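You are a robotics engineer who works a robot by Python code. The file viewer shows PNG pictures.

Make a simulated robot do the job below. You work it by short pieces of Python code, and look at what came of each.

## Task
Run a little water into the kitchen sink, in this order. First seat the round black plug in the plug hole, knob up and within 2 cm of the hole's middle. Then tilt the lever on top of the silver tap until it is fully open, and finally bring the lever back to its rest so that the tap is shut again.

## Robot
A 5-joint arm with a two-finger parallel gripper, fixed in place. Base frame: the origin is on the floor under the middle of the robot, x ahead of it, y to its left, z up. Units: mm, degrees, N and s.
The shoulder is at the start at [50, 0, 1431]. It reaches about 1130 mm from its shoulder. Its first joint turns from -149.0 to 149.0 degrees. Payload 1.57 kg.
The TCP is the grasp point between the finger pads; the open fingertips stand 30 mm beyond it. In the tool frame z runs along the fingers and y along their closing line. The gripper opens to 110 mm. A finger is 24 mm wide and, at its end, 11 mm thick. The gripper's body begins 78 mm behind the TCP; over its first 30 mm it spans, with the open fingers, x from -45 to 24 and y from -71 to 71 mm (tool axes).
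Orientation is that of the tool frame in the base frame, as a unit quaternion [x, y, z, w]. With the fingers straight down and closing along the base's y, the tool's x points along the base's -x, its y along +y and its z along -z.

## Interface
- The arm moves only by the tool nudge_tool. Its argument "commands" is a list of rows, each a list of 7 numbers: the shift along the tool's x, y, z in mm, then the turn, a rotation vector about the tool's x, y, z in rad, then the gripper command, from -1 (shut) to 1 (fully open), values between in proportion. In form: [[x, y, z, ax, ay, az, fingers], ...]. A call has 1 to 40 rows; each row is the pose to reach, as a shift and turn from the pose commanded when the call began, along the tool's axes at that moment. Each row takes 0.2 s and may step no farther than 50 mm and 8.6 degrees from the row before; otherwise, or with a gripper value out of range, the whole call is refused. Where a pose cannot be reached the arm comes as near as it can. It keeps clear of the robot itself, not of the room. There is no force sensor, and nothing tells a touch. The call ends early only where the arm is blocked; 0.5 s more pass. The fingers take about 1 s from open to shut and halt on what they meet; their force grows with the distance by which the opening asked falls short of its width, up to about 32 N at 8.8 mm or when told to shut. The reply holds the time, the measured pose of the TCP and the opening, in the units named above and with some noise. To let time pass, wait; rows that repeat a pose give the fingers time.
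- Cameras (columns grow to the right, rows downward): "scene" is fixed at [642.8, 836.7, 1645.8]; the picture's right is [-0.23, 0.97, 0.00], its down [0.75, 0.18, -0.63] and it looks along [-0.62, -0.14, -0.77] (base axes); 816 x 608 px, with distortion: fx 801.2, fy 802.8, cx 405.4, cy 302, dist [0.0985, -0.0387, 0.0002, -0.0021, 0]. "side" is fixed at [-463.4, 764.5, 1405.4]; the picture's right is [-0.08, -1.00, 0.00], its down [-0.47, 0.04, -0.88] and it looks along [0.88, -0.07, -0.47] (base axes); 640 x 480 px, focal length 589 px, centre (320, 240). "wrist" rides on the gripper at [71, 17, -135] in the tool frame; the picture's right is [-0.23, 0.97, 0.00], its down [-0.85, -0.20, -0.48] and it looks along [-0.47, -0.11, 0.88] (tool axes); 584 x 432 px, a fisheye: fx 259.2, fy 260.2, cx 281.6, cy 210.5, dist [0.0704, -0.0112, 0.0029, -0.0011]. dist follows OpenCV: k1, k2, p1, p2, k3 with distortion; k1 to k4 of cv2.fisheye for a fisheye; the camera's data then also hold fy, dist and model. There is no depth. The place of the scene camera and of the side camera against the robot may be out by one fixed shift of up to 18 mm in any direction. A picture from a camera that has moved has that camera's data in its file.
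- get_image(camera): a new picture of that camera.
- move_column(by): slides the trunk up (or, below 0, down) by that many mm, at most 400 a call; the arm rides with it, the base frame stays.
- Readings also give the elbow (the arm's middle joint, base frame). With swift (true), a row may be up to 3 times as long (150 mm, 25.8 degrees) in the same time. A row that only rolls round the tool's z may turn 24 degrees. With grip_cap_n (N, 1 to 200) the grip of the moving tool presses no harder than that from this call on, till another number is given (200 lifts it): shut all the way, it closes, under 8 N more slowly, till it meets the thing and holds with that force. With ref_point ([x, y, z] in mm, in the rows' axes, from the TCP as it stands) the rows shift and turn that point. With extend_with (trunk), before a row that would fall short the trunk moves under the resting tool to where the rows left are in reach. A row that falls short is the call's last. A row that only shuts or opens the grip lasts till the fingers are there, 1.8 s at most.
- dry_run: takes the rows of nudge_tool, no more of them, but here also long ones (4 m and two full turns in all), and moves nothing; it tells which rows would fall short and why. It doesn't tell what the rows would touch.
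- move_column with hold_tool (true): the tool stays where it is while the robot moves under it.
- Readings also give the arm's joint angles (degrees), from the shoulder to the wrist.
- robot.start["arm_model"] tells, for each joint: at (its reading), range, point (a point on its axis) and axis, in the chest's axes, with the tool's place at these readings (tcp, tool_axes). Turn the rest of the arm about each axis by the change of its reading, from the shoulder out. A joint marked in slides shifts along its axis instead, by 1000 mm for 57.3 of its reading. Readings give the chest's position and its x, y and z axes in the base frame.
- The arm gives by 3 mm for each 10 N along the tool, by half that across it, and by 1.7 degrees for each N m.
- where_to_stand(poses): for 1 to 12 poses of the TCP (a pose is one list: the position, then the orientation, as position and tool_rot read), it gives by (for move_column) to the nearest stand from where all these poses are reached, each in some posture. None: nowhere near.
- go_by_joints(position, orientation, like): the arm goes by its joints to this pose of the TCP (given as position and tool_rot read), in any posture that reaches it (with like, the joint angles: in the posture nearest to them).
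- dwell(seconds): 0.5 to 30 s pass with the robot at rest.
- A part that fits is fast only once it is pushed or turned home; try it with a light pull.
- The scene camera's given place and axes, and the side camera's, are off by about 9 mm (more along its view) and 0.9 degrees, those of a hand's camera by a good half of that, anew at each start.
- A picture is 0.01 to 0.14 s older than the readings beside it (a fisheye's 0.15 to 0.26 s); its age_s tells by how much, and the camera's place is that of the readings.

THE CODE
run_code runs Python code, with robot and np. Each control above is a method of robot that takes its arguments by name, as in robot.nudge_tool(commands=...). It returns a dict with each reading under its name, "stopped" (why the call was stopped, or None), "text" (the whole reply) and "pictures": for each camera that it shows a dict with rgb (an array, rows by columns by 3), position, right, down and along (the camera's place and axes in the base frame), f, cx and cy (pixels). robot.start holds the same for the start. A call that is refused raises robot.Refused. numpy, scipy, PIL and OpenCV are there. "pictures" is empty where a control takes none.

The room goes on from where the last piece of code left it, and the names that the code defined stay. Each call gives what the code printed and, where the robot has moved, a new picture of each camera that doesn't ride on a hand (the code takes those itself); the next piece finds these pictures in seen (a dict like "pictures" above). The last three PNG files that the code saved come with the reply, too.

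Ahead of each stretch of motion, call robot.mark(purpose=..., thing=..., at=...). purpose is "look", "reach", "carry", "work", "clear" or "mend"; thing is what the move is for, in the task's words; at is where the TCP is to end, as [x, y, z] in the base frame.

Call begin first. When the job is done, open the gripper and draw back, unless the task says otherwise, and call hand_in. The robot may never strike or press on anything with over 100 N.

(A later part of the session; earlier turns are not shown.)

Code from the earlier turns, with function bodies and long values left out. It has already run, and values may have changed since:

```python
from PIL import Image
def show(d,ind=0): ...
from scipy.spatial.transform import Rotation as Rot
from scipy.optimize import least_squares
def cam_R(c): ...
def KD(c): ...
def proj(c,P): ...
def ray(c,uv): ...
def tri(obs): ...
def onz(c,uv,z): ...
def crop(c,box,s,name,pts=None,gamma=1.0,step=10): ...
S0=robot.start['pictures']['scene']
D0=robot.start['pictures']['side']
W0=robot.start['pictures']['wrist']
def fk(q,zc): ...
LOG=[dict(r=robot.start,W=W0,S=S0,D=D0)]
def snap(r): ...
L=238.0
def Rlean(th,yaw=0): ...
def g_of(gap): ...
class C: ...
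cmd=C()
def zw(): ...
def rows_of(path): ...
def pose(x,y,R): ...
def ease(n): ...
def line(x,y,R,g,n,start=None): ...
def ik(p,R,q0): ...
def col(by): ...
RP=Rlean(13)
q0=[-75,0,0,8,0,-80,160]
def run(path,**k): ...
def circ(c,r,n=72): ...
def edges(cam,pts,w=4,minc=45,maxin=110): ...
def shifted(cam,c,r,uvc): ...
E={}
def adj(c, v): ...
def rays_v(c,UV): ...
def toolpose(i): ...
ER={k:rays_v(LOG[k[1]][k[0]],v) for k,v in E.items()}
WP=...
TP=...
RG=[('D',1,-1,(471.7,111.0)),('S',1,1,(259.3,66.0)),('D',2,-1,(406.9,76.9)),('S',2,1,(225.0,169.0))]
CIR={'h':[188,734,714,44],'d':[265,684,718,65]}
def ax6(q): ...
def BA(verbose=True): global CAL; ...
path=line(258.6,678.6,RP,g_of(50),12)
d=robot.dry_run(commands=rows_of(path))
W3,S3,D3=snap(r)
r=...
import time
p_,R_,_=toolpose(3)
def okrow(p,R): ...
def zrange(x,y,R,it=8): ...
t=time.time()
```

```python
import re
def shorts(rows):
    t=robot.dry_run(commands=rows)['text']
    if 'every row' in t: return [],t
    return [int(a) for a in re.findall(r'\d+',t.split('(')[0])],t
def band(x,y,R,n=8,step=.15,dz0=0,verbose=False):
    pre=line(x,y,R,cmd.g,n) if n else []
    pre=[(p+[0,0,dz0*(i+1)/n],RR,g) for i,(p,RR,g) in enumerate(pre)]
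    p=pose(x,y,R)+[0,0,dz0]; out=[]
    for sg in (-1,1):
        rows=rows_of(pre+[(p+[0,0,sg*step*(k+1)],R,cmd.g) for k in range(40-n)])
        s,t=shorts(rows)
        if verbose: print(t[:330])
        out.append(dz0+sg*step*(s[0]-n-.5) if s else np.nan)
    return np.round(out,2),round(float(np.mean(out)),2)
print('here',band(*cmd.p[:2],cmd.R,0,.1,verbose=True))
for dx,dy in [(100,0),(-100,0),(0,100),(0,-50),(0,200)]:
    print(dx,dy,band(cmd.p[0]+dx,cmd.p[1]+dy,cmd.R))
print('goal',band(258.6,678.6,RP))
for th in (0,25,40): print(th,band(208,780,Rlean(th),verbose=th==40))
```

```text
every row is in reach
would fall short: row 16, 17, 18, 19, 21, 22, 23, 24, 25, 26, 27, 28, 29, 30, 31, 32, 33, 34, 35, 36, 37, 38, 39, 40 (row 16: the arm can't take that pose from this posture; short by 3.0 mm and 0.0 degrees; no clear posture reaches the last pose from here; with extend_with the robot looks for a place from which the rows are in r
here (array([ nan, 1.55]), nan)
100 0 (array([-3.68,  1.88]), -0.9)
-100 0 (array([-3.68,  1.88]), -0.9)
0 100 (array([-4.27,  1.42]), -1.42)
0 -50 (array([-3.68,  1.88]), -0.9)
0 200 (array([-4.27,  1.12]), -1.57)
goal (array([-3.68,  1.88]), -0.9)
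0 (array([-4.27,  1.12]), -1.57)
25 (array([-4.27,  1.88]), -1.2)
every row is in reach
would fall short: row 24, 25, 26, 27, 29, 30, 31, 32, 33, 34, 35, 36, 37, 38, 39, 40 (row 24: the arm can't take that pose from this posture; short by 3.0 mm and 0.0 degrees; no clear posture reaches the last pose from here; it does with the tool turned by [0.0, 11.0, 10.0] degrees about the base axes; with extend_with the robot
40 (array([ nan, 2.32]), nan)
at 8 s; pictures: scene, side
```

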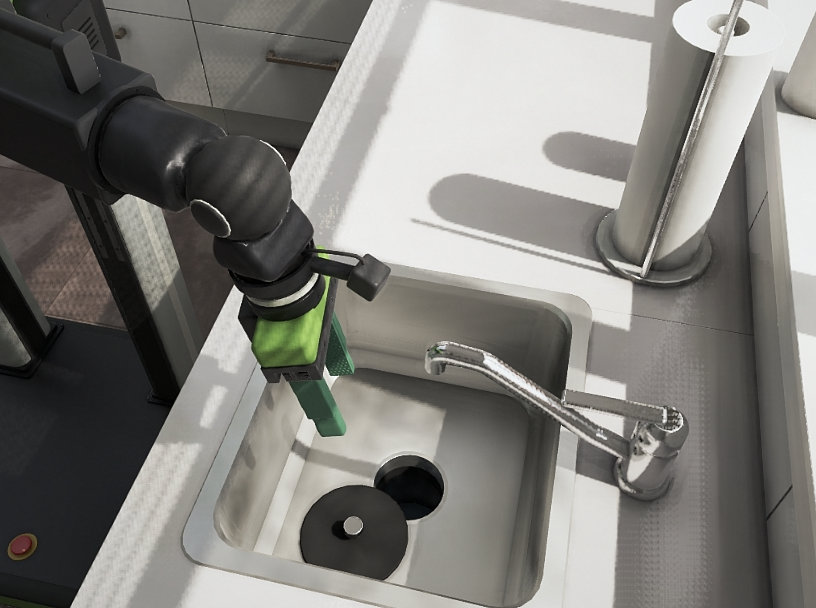

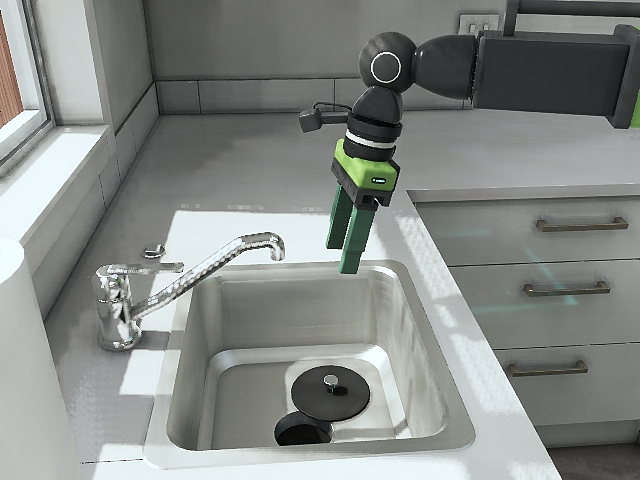

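```python
cmd.dz=-1.0
def pose(x,y,R): return np.array([x,y,zw()+L*R[2,2]])
def lower(path,dz): return [(p+[0,0,dz],R,g) for p,R,g in path]
path=lower(line(258.6,678.6,RP,g_of(50),4),-1.0)
robot.mark(purpose='reach',thing='round black plug',at=[259,679,828])
r=run(path); W4,S4,D4=snap(r)
if r['ok'] and np.linalg.norm(np.array(r['position'])-cmd.p)<5:
    r=col(828-1019.2); W5,S5,D5=snap(r)
    Image.fromarray(W5['rgb']).resize((1168,864),Image.LANCZOS).save('w.png')
```

```text
clock: 9.1
position: [260.1, 679.2, 1019.4]
tool_rot: [0.702, 0.703, 0.08, -0.078]
finger_gap: 50.2
joint angles: [-71.5, 0.0, 0.0, 8.0, 4.1, -77.8, 161.1]
elbow: [227.1, 533.7, 1249.4]
joints allow a turn about the tool's z of: [10.0, -330.0]
trunk travel left (down, up): [-746.0, 224.0]
chest position: [0.1, -0.4, 1251.1]
chest axes: [[1.0, -0.0001, 0.0002], [0.0001, 1.0, 0.0], [-0.0002, 0.0, 1.0]]
stopped None cmd [ 258.6  678.6 1018.4]
clock: 11.8
position: [259.0, 679.1, 828.5]
tool_rot: [0.702, 0.703, 0.08, -0.078]
finger_gap: 50.2
joint angles: [-71.5, 0.0, 0.0, 8.0, 4.1, -77.8, 161.0]
elbow: [226.5, 531.0, 1058.2]
trunk travel left (down, up): [-555.0, 415.0]
chest position: [1.2, 0.0, 1060.7]
chest axes: [[1.0, -0.0001, 0.0002], [0.0001, 1.0, -0.0001], [-0.0002, 0.0001, 1.0]]
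stopped None cmd [258.6 678.6 827.2]
at 12 s; pictures: scene, side, w.png
```

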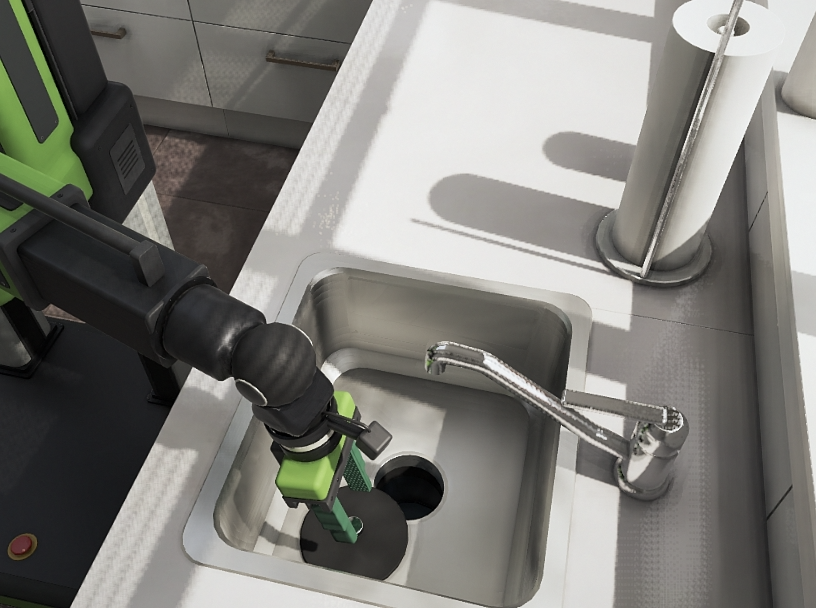

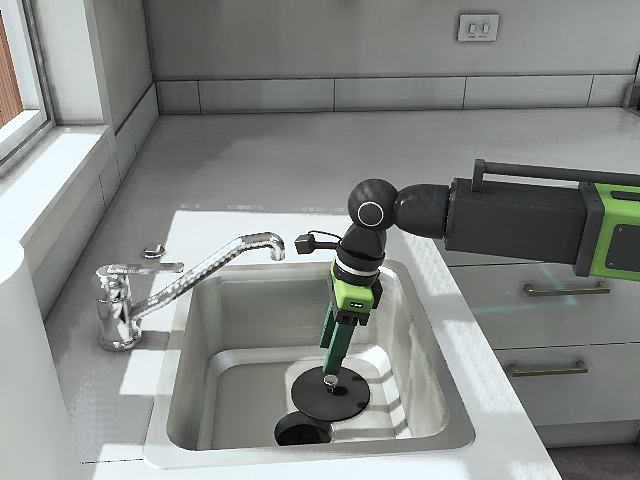

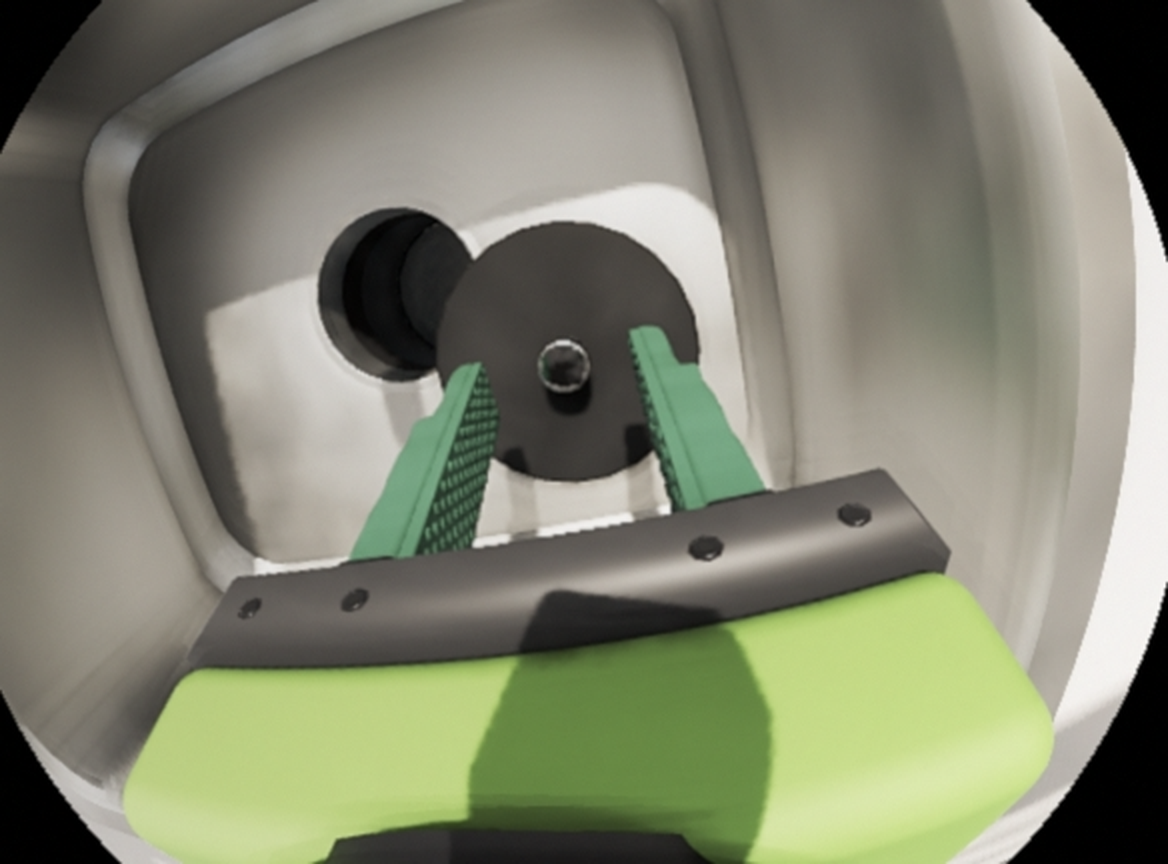

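```python
def camW(i):
    p,R,Rm=toolpose(i); d=dict(LOG[i]['W']); d['position']=p+R@[71.1,17.1,-134.8]; d['right'],d['down'],d['along']=Rm@R.T; return adj(d,CAL.W)
def camS(i): return adj(LOG[i]['S'],CAL.S)
def camD(i): return adj(LOG[i]['D'],CAL.D)
for i in (3,4,5):
    c=camW(i)
    for k in 'hd':
        cc=CAL.C[k]; E['W',i,k]=edges(c,proj(c,circ(cc,cc[3])),3); ER['W',i,k]=rays_v(LOG[i]['W'],E['W',i,k])
c=camW(5); print(proj(c,CAL.P['knob']))
crop(c,(225,145,345,225),9,'a.png',proj(c,circ(CAL.P['knob'],11.5,16)),gamma=.6)
WP['knob'].append(('W',5,(281.7,183.0),.5))
o=BA(False)
c=camD(0); K=CAL.P['knob']
crop(c,(310,365,352,402),22,'b.png',proj(c,np.r_[circ(K,11,12),[K-[0,0,h] for h in (8,15,20,25)]]),gamma=.7,step=5)
print('band',band(*cmd.p[:2],cmd.R,0,.12), band(181.3,727.3,RP))
```

```text
[[283.77736083 181.6176677 ]]
S [-3.2 -3.2 10.8] [ 0.53  0.07 -0.15]
D [3.2 4.9 8. ] [-0.09  0.08 -0.15]
W [ 0.2  0.4 -1.1] [-0.19  0.12 -0.21]
f [11.2  0.8 29.8 34.3]
knob [257.1 682.3 756.3] +- [0.7 0.7 1.8]
sun [ 62.  756.8 728.1] +- [1.4 1.8 4.2]
ltip [ 199.7  882.  1011. ] +- [1.6 1.3 1.6]
h [180.  730.8 726.6  43.4] +- [0.7 0.7 1.7 0.2]
d [257.2 682.2 730.6  64. ] +- [0.6 0.6 1.7 0.2]
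last tcp [259.1 679.2 827.8]
band (array([-3.3 ,  2.46]), -0.42) (array([-3.68,  2.48]), -0.6)
at 12 s; pictures: scene, side, a.png, b.png
```

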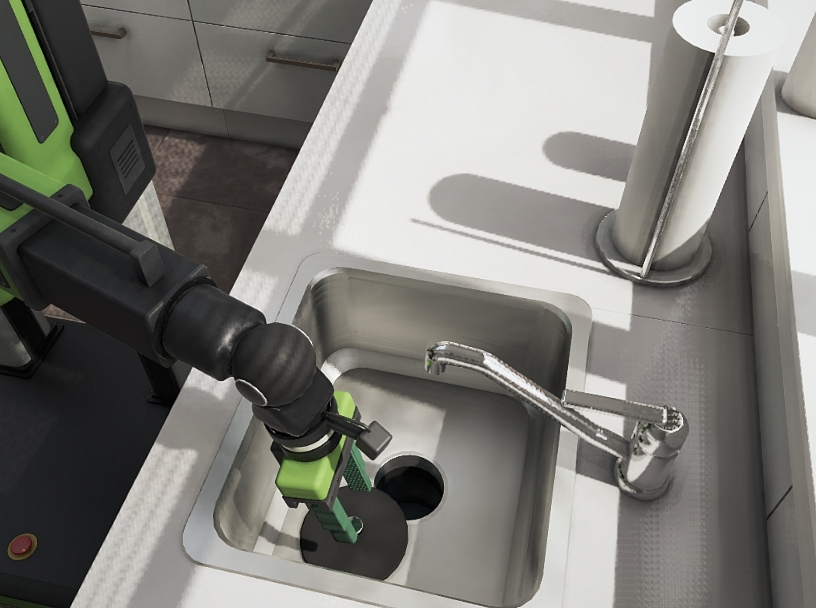

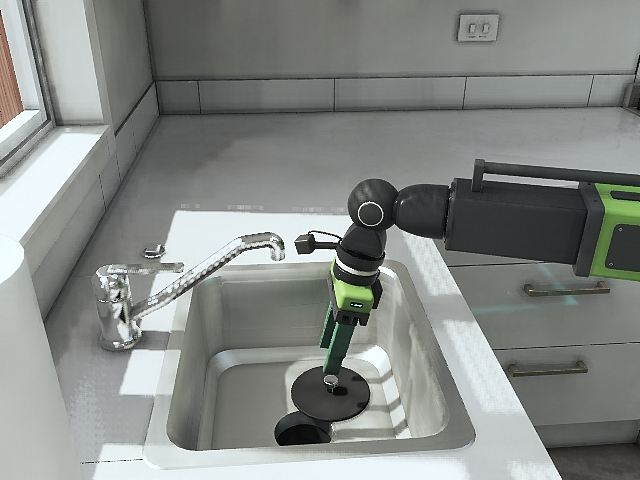

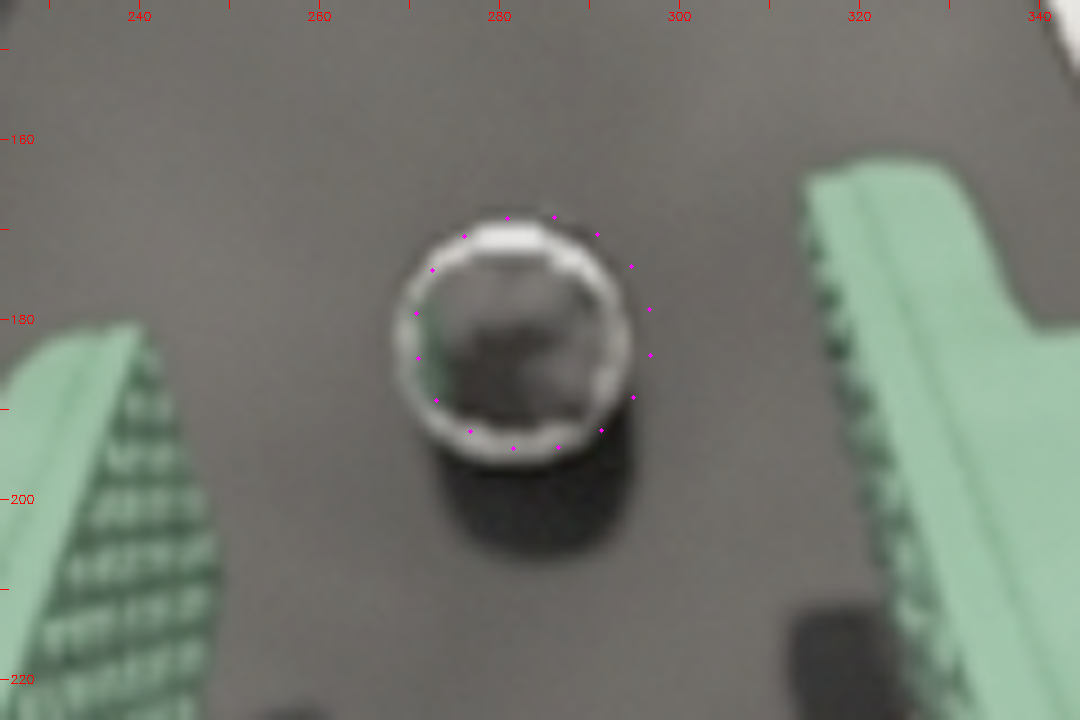

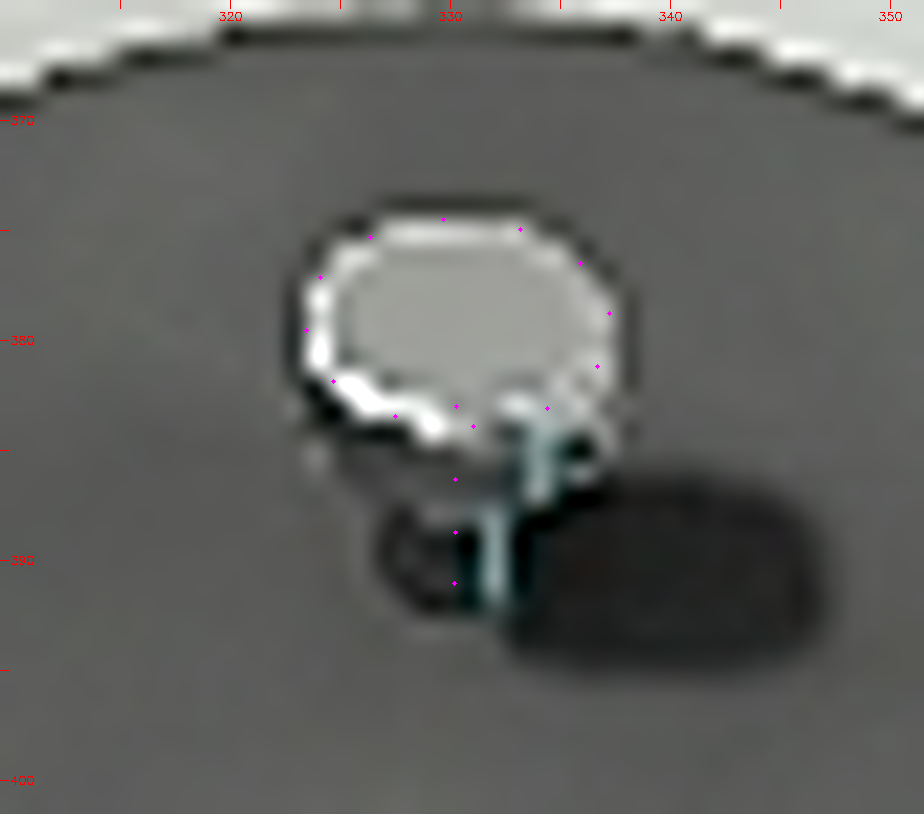

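```python
robot.mark(purpose='reach',thing='round black plug',at=[257,679,771])
r=col(-57)
assert r['stopped'] is None
p=cmd.p+[-1.8,-0.4,-0.4]
path=[(p,cmd.R,g_of(36))]+[(p,cmd.R,-1.0)]
r=run(path,grip_cap_n=25); W6,S6,D6=snap(r)
Image.fromarray(W6['rgb']).resize((1168,864),Image.LANCZOS).save('w.png')
crop(D6,(260,300,400,450),6,'b.png',gamma=.7)
```

```text
clock: 12.9
position: [258.7, 679.3, 770.5]
tool_rot: [0.702, 0.703, 0.08, -0.078]
finger_gap: 50.2
joint angles: [-71.6, 0.0, 0.0, 8.0, 4.1, -77.7, 161.0]
elbow: [229.0, 531.0, 1002.0]
trunk travel left (down, up): [-498.0, 472.0]
chest position: [-0.1, 0.3, 1002.4]
chest axes: [[1.0, -0.0001, 0.0002], [0.0001, 1.0, -0.0001], [-0.0002, 0.0001, 1.0]]
stopped None cmd [258.6 678.6 770.2]
clock: 14.1
position: [256.3, 678.9, 770.8]
tool_rot: [0.702, 0.703, 0.08, -0.078]
finger_gap: 22.5
joint angles: [-71.7, 0.0, 0.0, 8.0, 4.1, -77.7, 161.2]
elbow: [224.7, 530.5, 1003.0]
joints allow a turn about the tool's z of: [10.0, -330.0]
trunk travel left (down, up): [-498.0, 472.0]
chest position: [-0.1, 0.2, 1002.8]
chest axes: [[1.0, -0.0001, 0.0002], [0.0001, 1.0, 0.0], [-0.0002, 0.0, 1.0]]
stopped None cmd [256.8 678.2 769.8]
at 14 s; pictures: scene, side, w.png, b.png
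```

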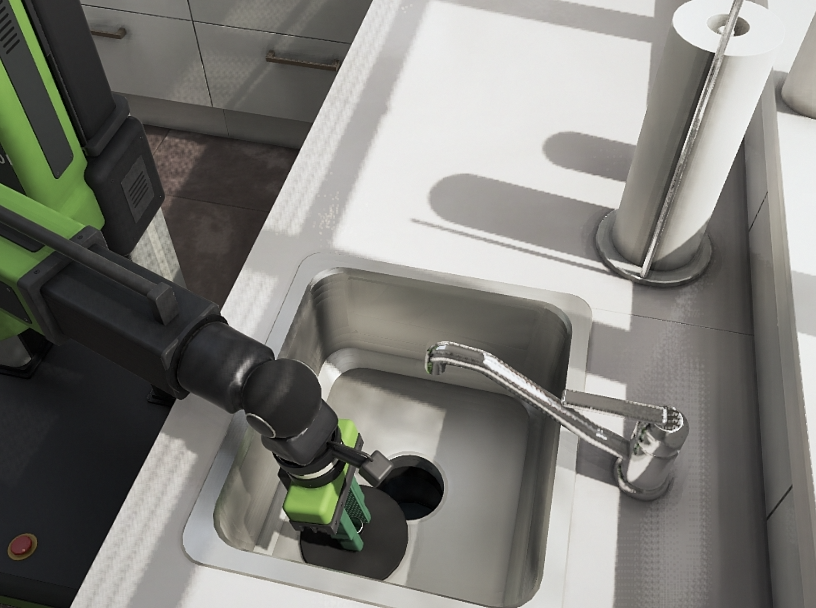

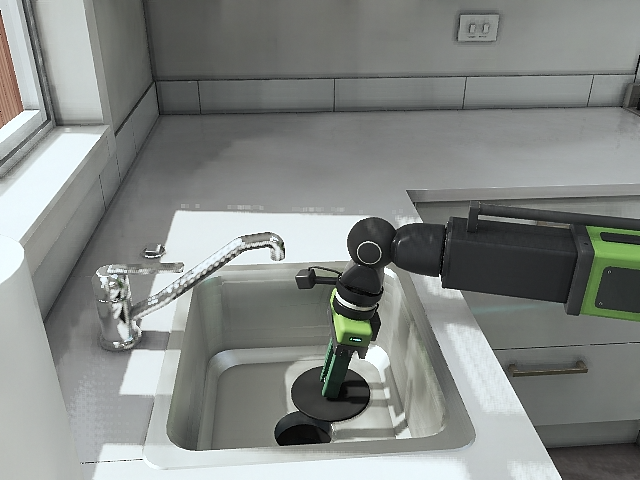

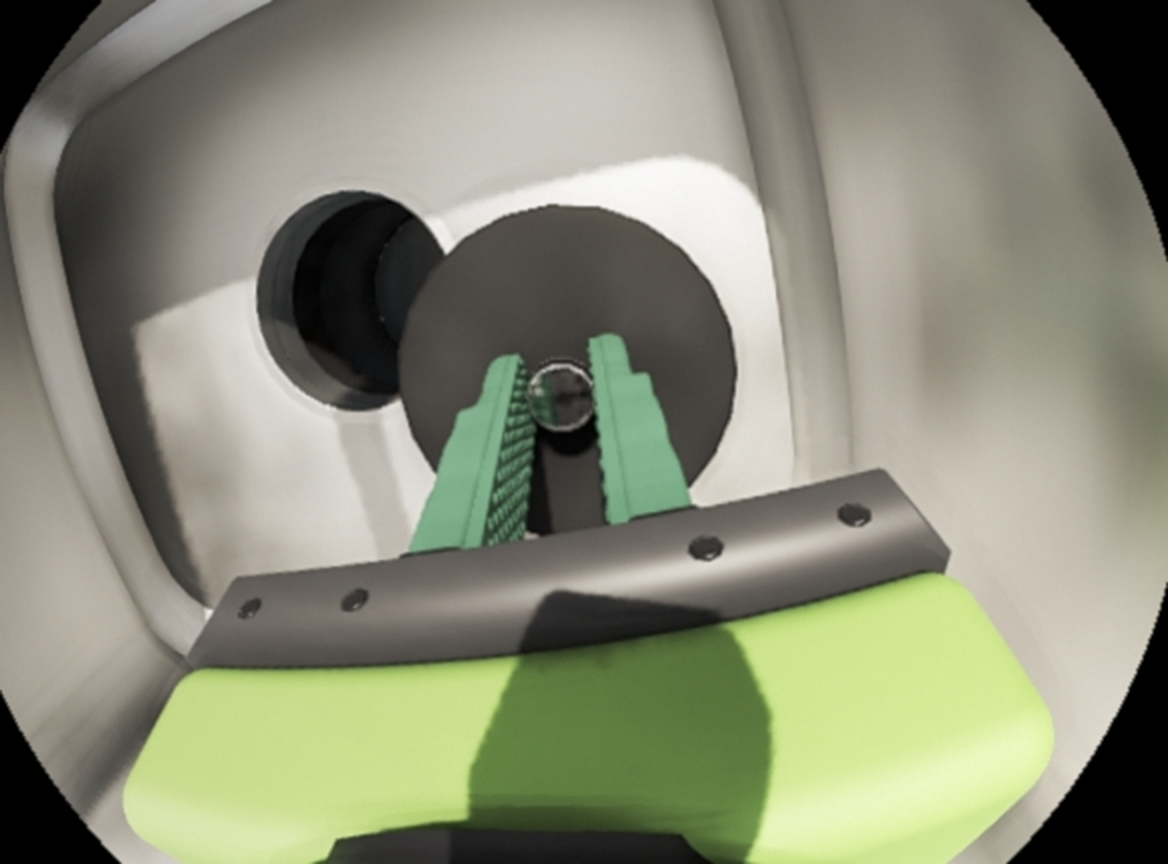

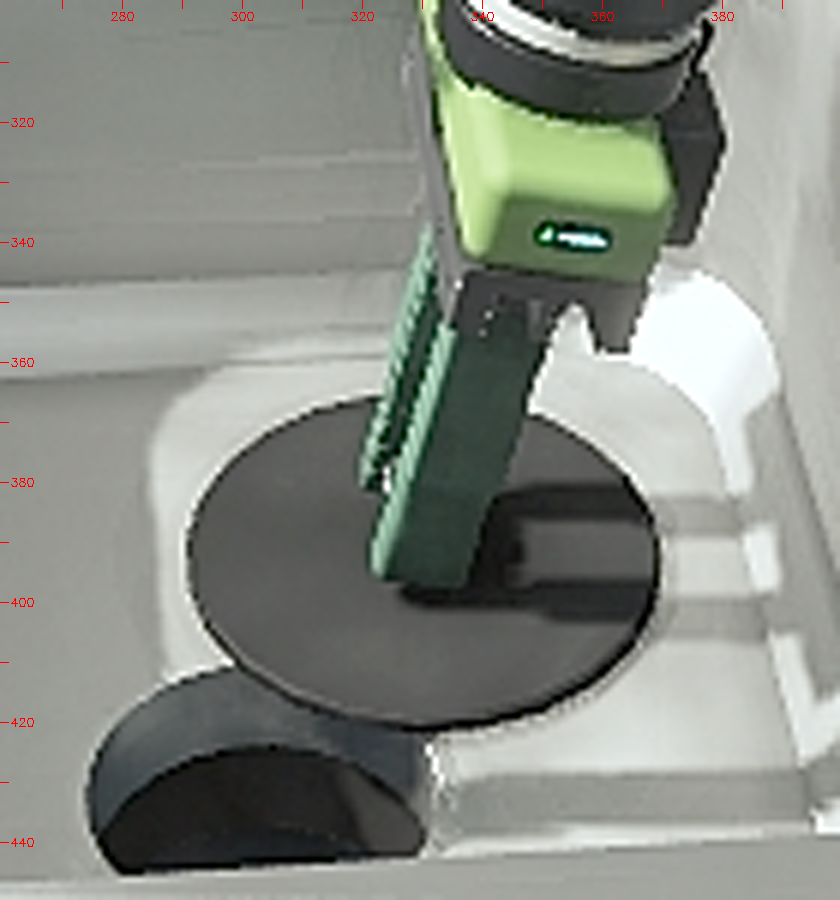

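```python
robot.mark(purpose='carry',thing='round black plug',at=[180,727,771])
r=col(20); assert r['stopped'] is None
Wl=robot.get_image(camera='wrist')['pictures']['wrist']
b=band(*cmd.p[:2],cmd.R,0,.12); print(b,band(179.6,726.8,RP))
dz=b[1] if np.isfinite(b[1]) else 0
dl=CAL.C['h'][:2]-CAL.C['d'][:2]
path=lower(line(cmd.p[0]+dl[0],cmd.p[1]+dl[1],RP,-1,8),dz)
r=run(path); W7,S7,D7=snap(r)
Image.fromarray(W7['rgb']).resize((1168,864),Image.LANCZOS).save('w.png')
```

```text
clock: 14.9
position: [257.4, 678.4, 791.5]
tool_rot: [0.702, 0.703, 0.08, -0.078]
finger_gap: 22.8
joint angles: [-71.7, 0.0, 0.0, 8.0, 4.1, -77.7, 161.2]
elbow: [224.7, 532.3, 1026.1]
trunk travel left (down, up): [-518.0, 452.0]
chest position: [-0.9, 0.1, 1023.7]
chest axes: [[1.0, -0.0001, 0.0002], [0.0001, 1.0, -0.0001], [-0.0002, 0.0001, 1.0]]
stopped None cmd [256.8 678.2 789.8]
(array([-3.3 ,  2.46]), -0.42) (array([-3.68,  2.48]), -0.6)
clock: 17.0
position: [179.2, 728.1, 791.0]
tool_rot: [0.703, 0.702, 0.083, -0.081]
finger_gap: 22.8
joint angles: [-79.1, 0.0, 0.0, 9.5, 2.5, -76.9, 168.8]
elbow: [162.5, 575.3, 1022.3]
joints allow a turn about the tool's z of: [0.0, -340.0]
trunk travel left (down, up): [-518.0, 452.0]
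chest position: [-0.9, 0.1, 1023.5]
chest axes: [[1.0, -0.0001, 0.0002], [0.0001, 1.0, -0.0001], [-0.0002, 0.0001, 1.0]]
stopped None cmd [179.7 726.8 789.4]
at 17 s; pictures: scene, side, w.png
```

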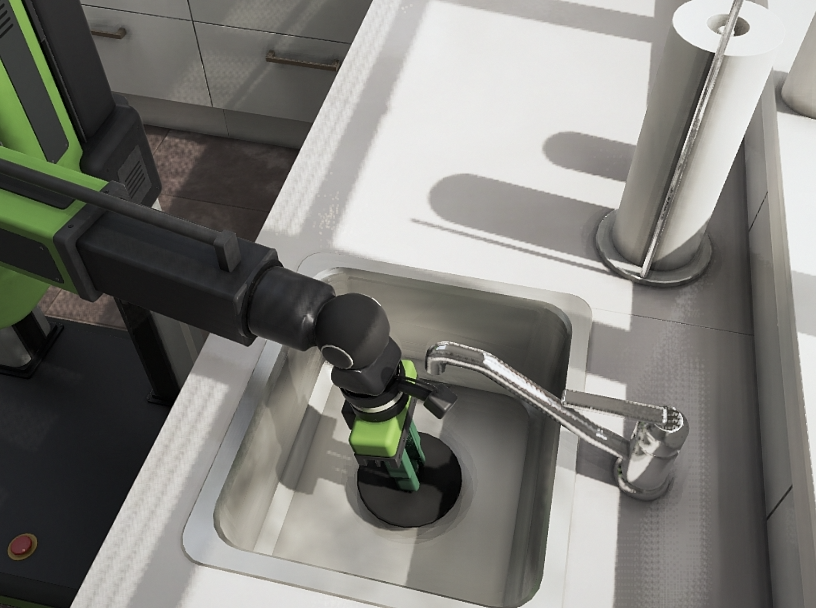

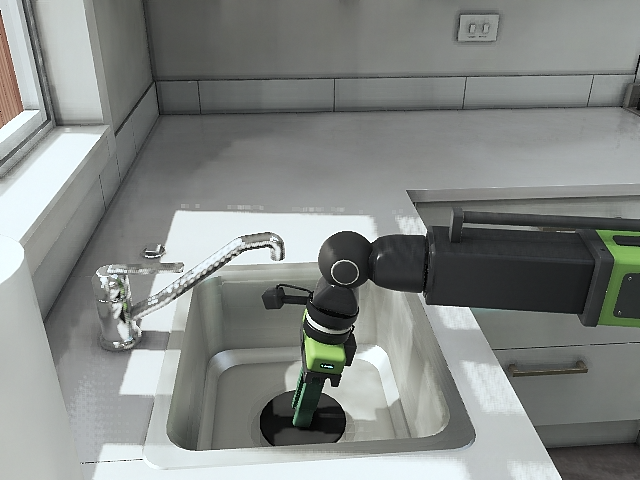

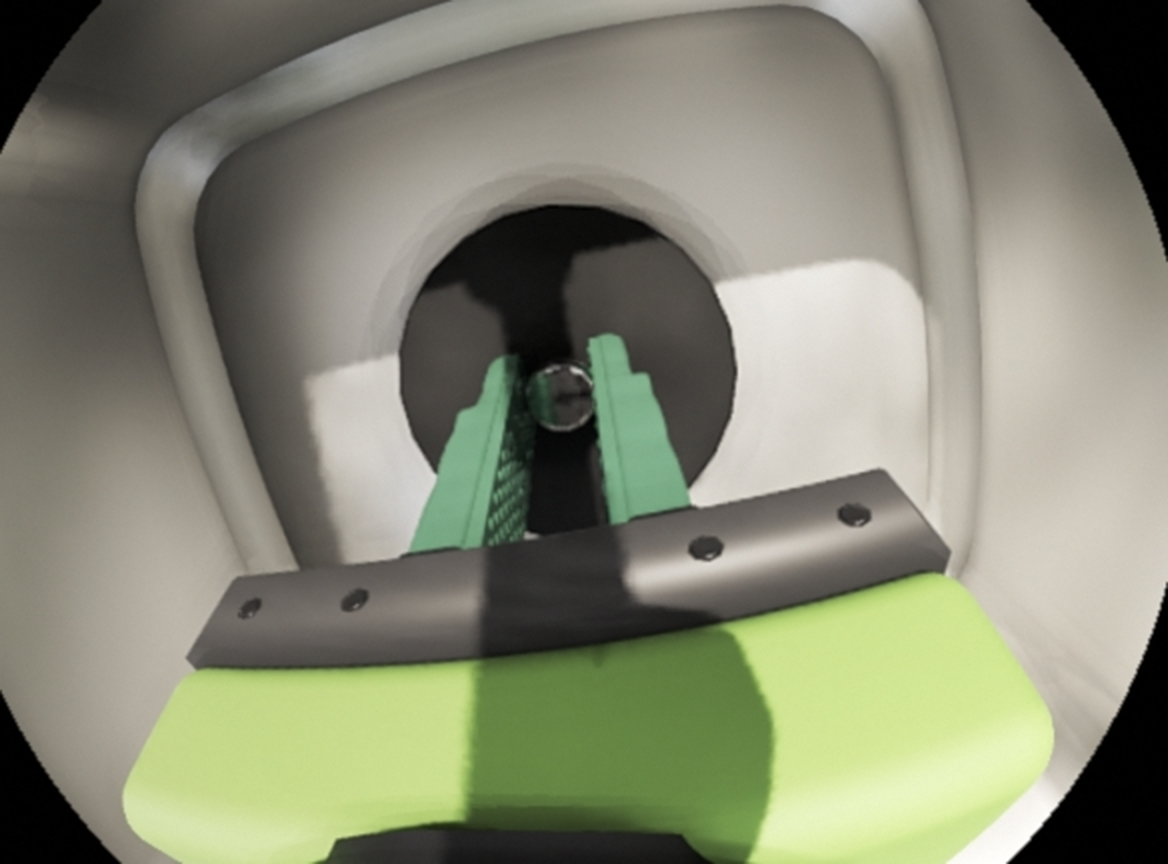

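```python
robot.mark(purpose='carry',thing='round black plug',at=[180,727,769])
r=col(-22); W8,S8,D8=snap(r)
def fitdisc(cams,c0):
    obs=[]
    for c in cams:
        e=edges(c,proj(c,circ(c0,64)),4); obs.append((c,np.array([ray(c,uv)[1] for uv in e])))
    def f(v):
        out=[]
        for c,d in obs:
            p=np.array(c['position']); t=(v[2]-p[2])/d[:,2]; Q=p+d*t[:,None]; out.append(np.hypot(Q[:,0]-v[0],Q[:,1]-v[1])-64)
        return np.concatenate(out)
    s=least_squares(f,c0,loss='cauchy',f_scale=.7); return s.x.round(1),np.median(np.abs(s.fun)).round(2)
i=len(LOG)-1
print(fitdisc([camS(i),camD(i),camW(i)],[180,731,730.6]),'hole',CAL.C['h'].round(1))
crop(camS(i),(340,420,480,550),7,'a.png',proj(camS(i),circ([180,730.8,730.6],64,24)),gamma=.7)
Image.fromarray(W8['rgb']).resize((1168,864),Image.LANCZOS).save('w.png')
```

```text
clock: 17.8
position: [179.5, 727.7, 770.4]
tool_rot: [0.702, 0.702, 0.085, -0.084]
finger_gap: 22.7
joint angles: [-79.1, 0.0, 0.0, 9.4, 2.5, -76.6, 168.8]
elbow: [161.3, 577.8, 998.8]
trunk travel left (down, up): [-496.0, 474.0]
chest position: [-1.7, -0.7, 999.8]
chest axes: [[1.0, -0.0001, 0.0006], [0.0001, 1.0, 0.0013], [-0.0006, -0.0013, 1.0]]
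stopped None cmd [179.7 726.8 767.4]
(array([179.5, 731.2, 731.3]), np.float64(0.24)) hole [180.  730.8 726.6  43.4]
at 18 s; pictures: scene, side, a.png, w.png
```

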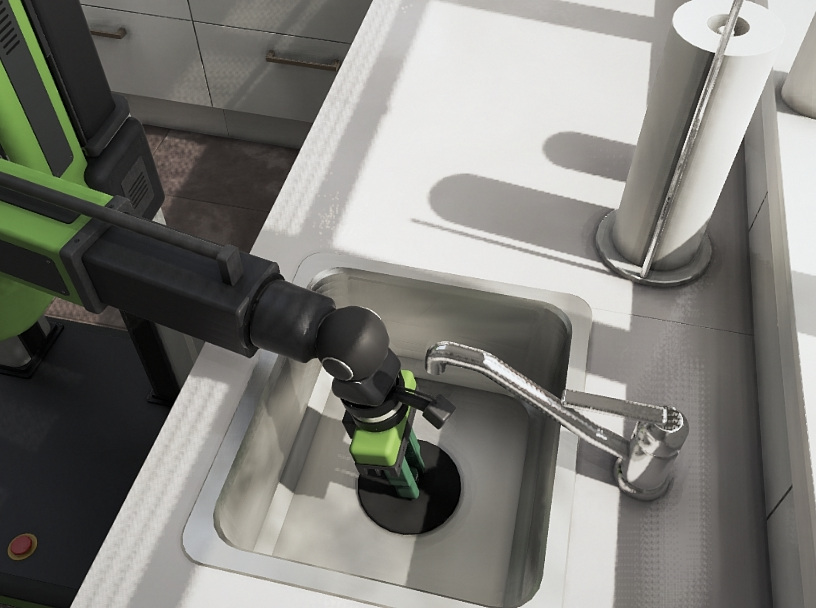

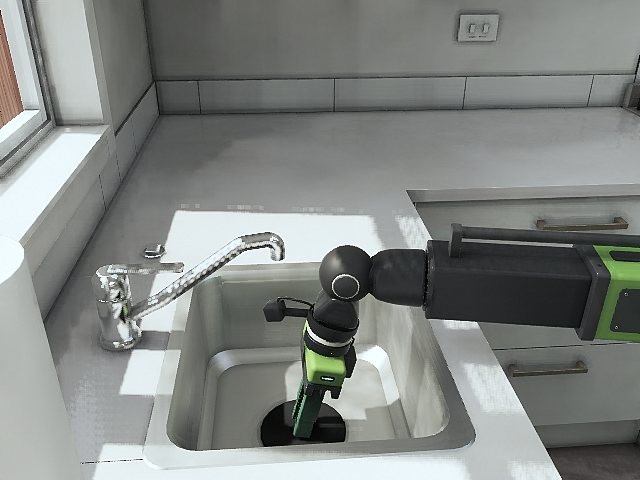

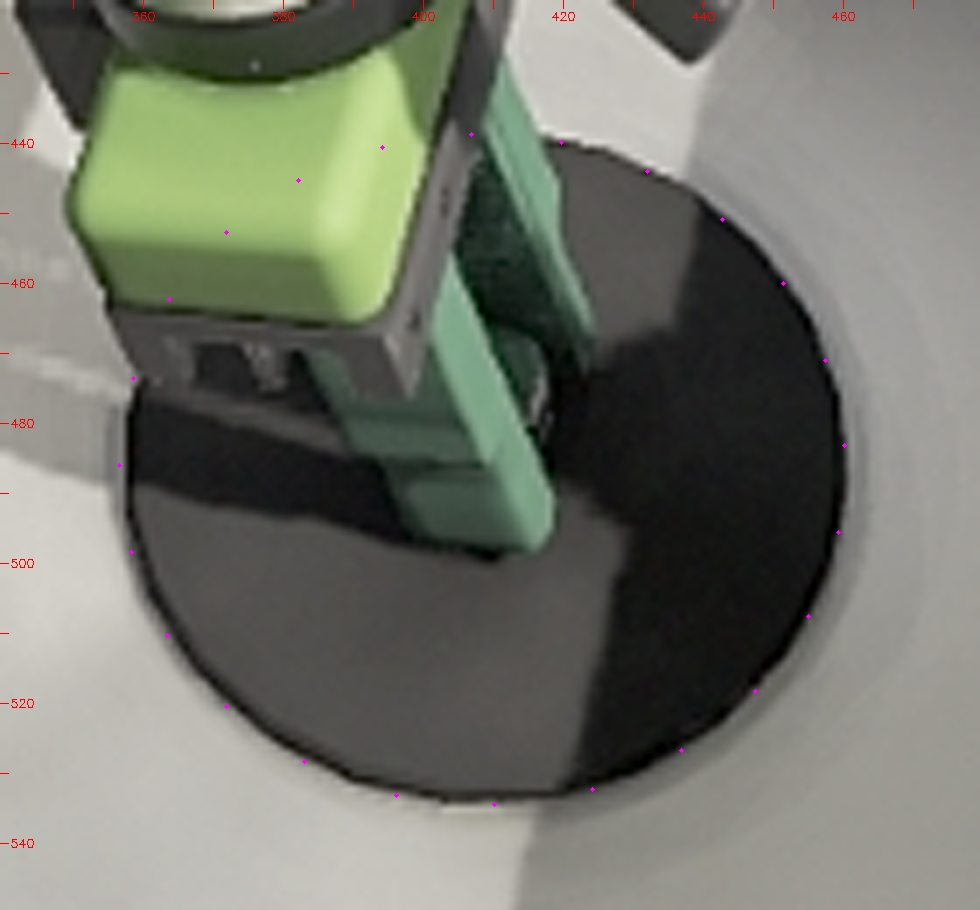

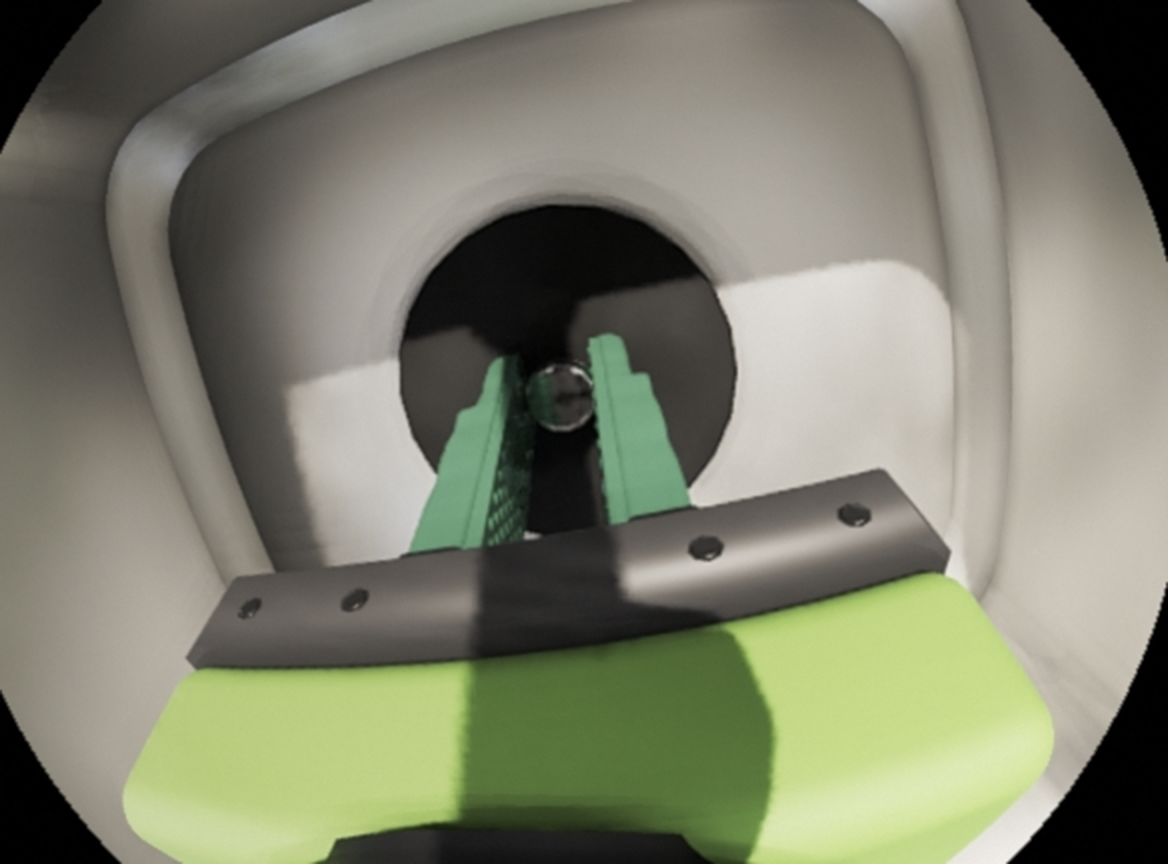

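```python
def avg(cam,n=6):
    return np.mean([robot.get_image(camera=cam)['pictures'][cam]['rgb'].astype(float) for _ in range(n)],0).astype(np.uint8)
cS=camS(0); cD=camD(0); cS['rgb']=avg('scene'); cD['rgb']=avg('side')
for nm,a,b in [('spout end',(434.5,368),(277,257)),('spout top',(447,346),(268,235.5)),('knee',(484,358),(241,241)),('ltip',(564.5,396),(182,265.5)),('lroot',(664,414),(110,267.5)),('base',(643,474),(120,338))]:
    print(nm,tri([(cS,a),(cD,b)]))
def onx(c,uv,x):
    o,d=ray(c,uv); return (o+d*(x-o[0])/d[0]).round(1)
print('cam housing tip',onx(cD,(263,308),197),'rear box',onx(cD,(356,352),180),'spout front',onx(cD,(284.5,252),202))
print('front wall',onz(cS,(260,402),900),onz(cD,(425,350),900))
crop(cS,(550,375,700,505),8,'a.png',gamma=1)
crop(cD,(85,245,205,355),10,'b.png',gamma=1)
crop(cD,(240,220,390,450),4,'c.png',gamma=.7)
```

```text
spout end (array([ 200.9,  759.6, 1016.9]), [0.3, 0.3])
spout top (array([ 197.6,  769.7, 1050.4]), [0.5, 0.5])
knee (array([ 198.1,  804.2, 1043.7]), [0.1, 0.1])
ltip (array([ 199.5,  881.8, 1010.7]), [0.6, 0.6])
lroot (array([ 198.8,  970.9, 1012.5]), [0.4, 0.4])
base (array([198.7, 976.3, 901.7]), [0.9, 0.9])
cam housing tip [197.  781.1 941.1] rear box [180.  655.5 871.9] spout front [ 202.   750.1 1023.2]
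front wall [206.62119111 570.88961258 900.        ] [142.58325269 569.70403037 900.        ]
at 18 s; pictures: a.png, b.png, c.png
```

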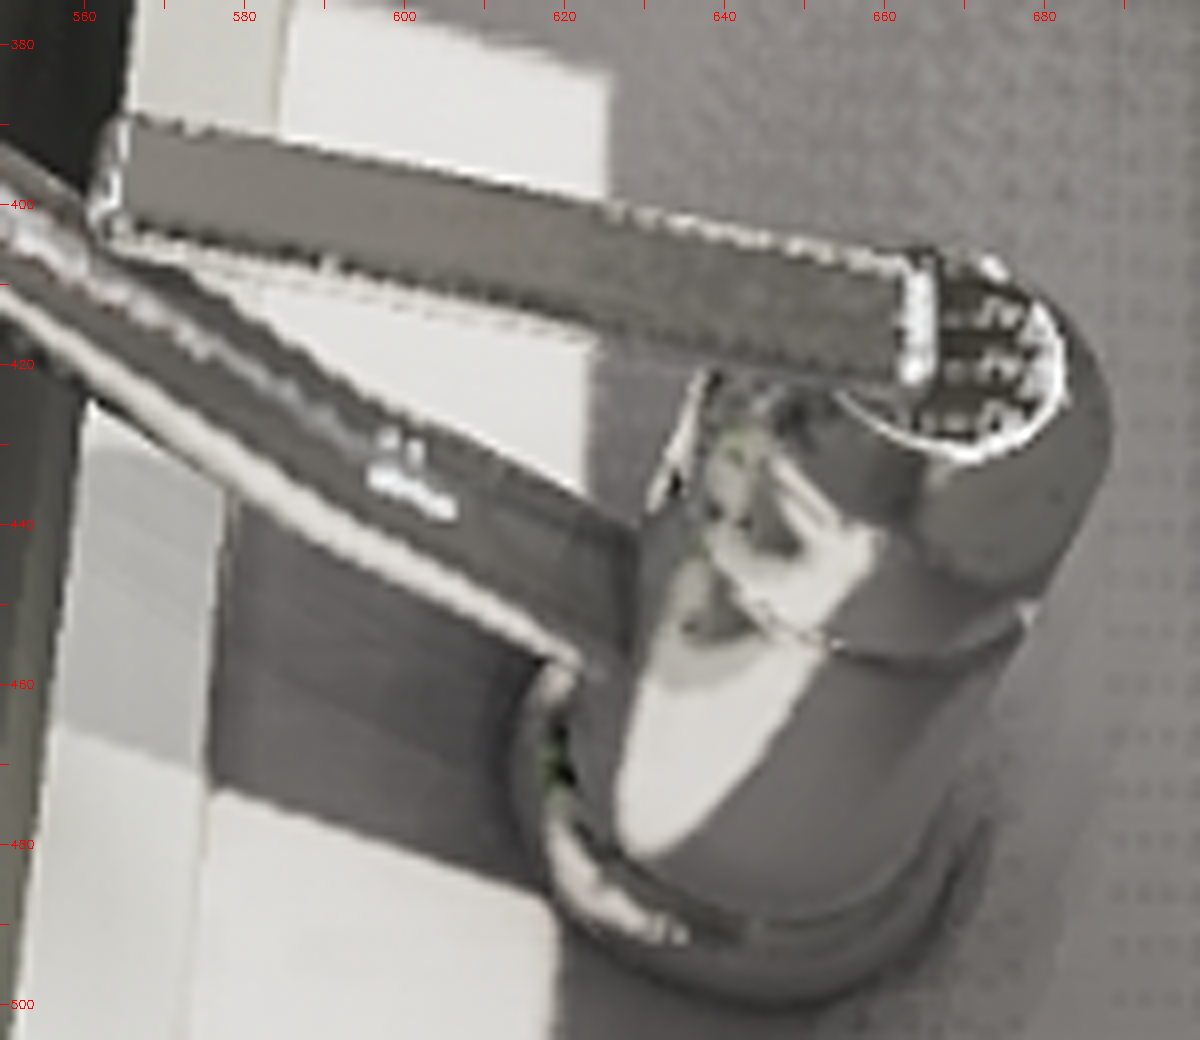

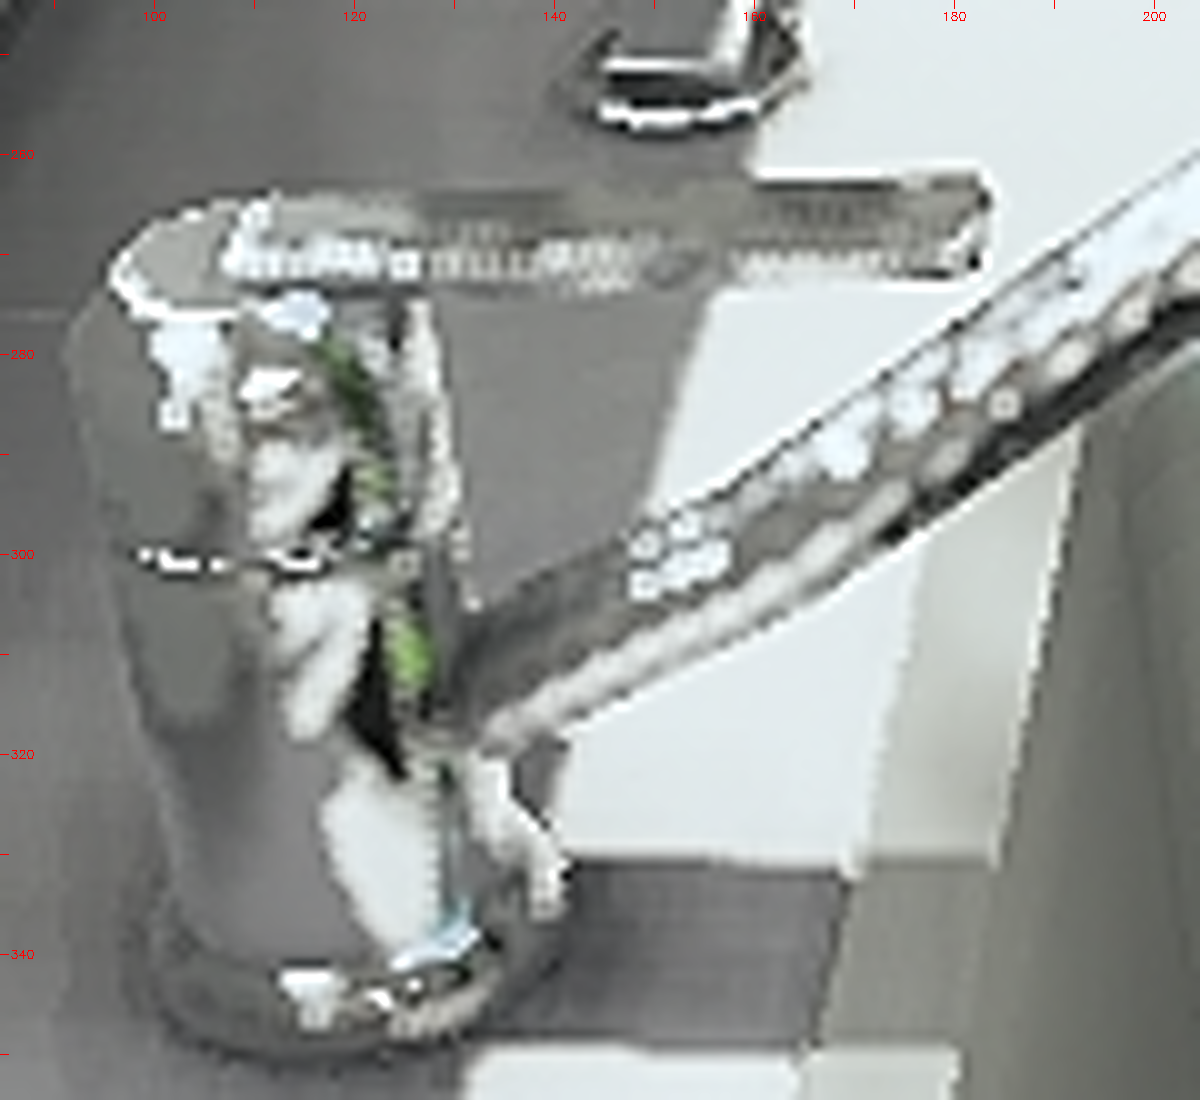

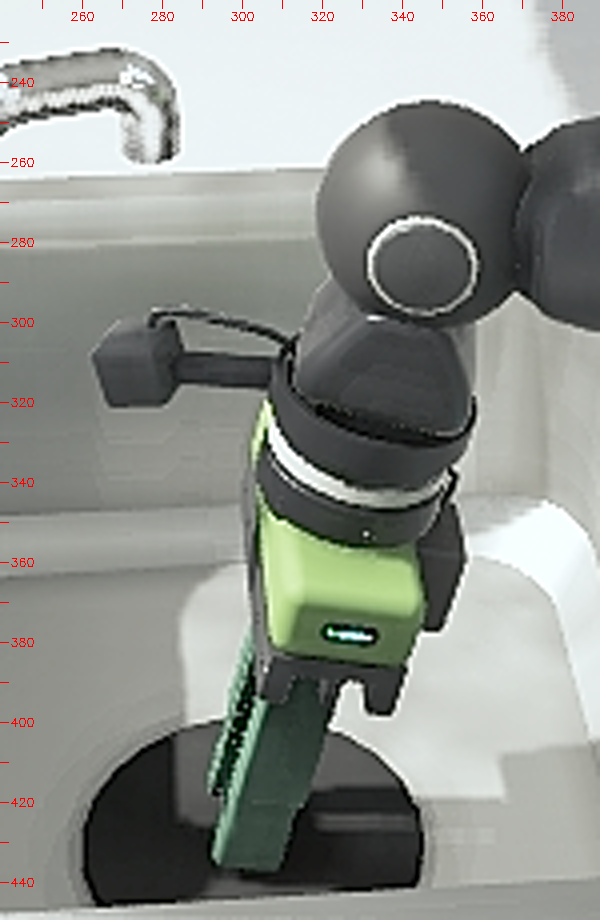

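```python
robot.mark(purpose='clear',thing='round black plug',at=[199,670,1020])
r=run([(cmd.p.copy(),cmd.R,g_of(56))]); assert r['ok'] and r['finger_gap']>45
r=col(30); assert r['stopped'] is None
b=band(*cmd.p[:2],cmd.R,0,.12); b2=band(199,670,RP); print(b,b2)
dz=np.nanmean([b[1],b2[1]])
r=run(lower(line(199,670,RP,g_of(60),6),dz)); W9,S9,D9=snap(r); i=len(LOG)-1
print(fitdisc([camS(i),camD(i),camW(i)],[180,731,730.6]))
if r['ok'] and abs(r['position'][1]-670)<4:
    r=col(1251.0-r['chest position'][2]); W10,S10,D10=snap(r)
    Image.fromarray(W10['rgb']).resize((1168,864),Image.LANCZOS).save('w.png')
```

```text
clock: 18.4
position: [179.5, 728.5, 767.7]
tool_rot: [0.702, 0.703, 0.08, -0.082]
finger_gap: 55.4
joint angles: [-79.0, 0.0, 0.0, 9.5, 2.8, -77.2, 168.7]
elbow: [160.7, 577.3, 1001.5]
joints allow a turn about the tool's z of: [0.0, -340.0]
trunk travel left (down, up): [-496.0, 474.0]
chest position: [-1.3, 0.4, 1000.2]
chest axes: [[1.0, -0.0001, 0.0002], [0.0001, 1.0, -0.0002], [-0.0002, 0.0002, 1.0]]
stopped None cmd [179.7 726.8 767.4]
clock: 19.3
position: [179.7, 727.7, 799.0]
tool_rot: [0.702, 0.703, 0.08, -0.082]
finger_gap: 55.4
joint angles: [-79.1, 0.0, 0.0, 9.5, 2.7, -77.2, 168.8]
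elbow: [160.9, 573.8, 1029.5]
trunk travel left (down, up): [-526.0, 444.0]
chest position: [0.1, -0.1, 1032.1]
chest axes: [[1.0, 0.0, 0.0002], [0.0, 1.0, 0.0], [-0.0002, 0.0, 1.0]]
stopped None cmd [179.7 726.8 797.4]
(array([-3.3 ,  2.46]), -0.42) (array([-3.38,  2.48]), -0.45)
clock: 20.8
position: [198.7, 672.5, 798.6]
tool_rot: [0.702, 0.703, 0.08, -0.082]
finger_gap: 60.6
joint angles: [-76.4, 0.0, 0.0, 6.6, 3.3, -77.3, 166.1]
elbow: [173.9, 519.0, 1030.5]
joints allow a turn about the tool's z of: [0.0, -330.0]
trunk travel left (down, up): [-526.0, 444.0]
chest position: [0.1, -0.0, 1031.8]
chest axes: [[1.0, 0.0, 0.0002], [0.0, 1.0, -0.0001], [-0.0002, 0.0001, 1.0]]
stopped None cmd [199. 670. 797.]
(array([179.8, 730.8, 731.2]), np.float64(0.33))
clock: 23.7
position: [198.0, 671.7, 1018.4]
tool_rot: [0.702, 0.703, 0.079, -0.082]
finger_gap: 60.6
joint angles: [-76.5, 0.0, 0.0, 6.6, 3.3, -77.4, 166.1]
elbow: [176.0, 518.9, 1250.0]
trunk travel left (down, up): [-745.0, 225.0]
chest position: [0.2, -0.4, 1250.2]
chest axes: [[1.0, 0.0, 0.0002], [0.0, 1.0, -0.0001], [-0.0002, 0.0001, 1.0]]
stopped None cmd [ 199.   670.  1016.2]
at 24 s; pictures: scene, side, w.png
```

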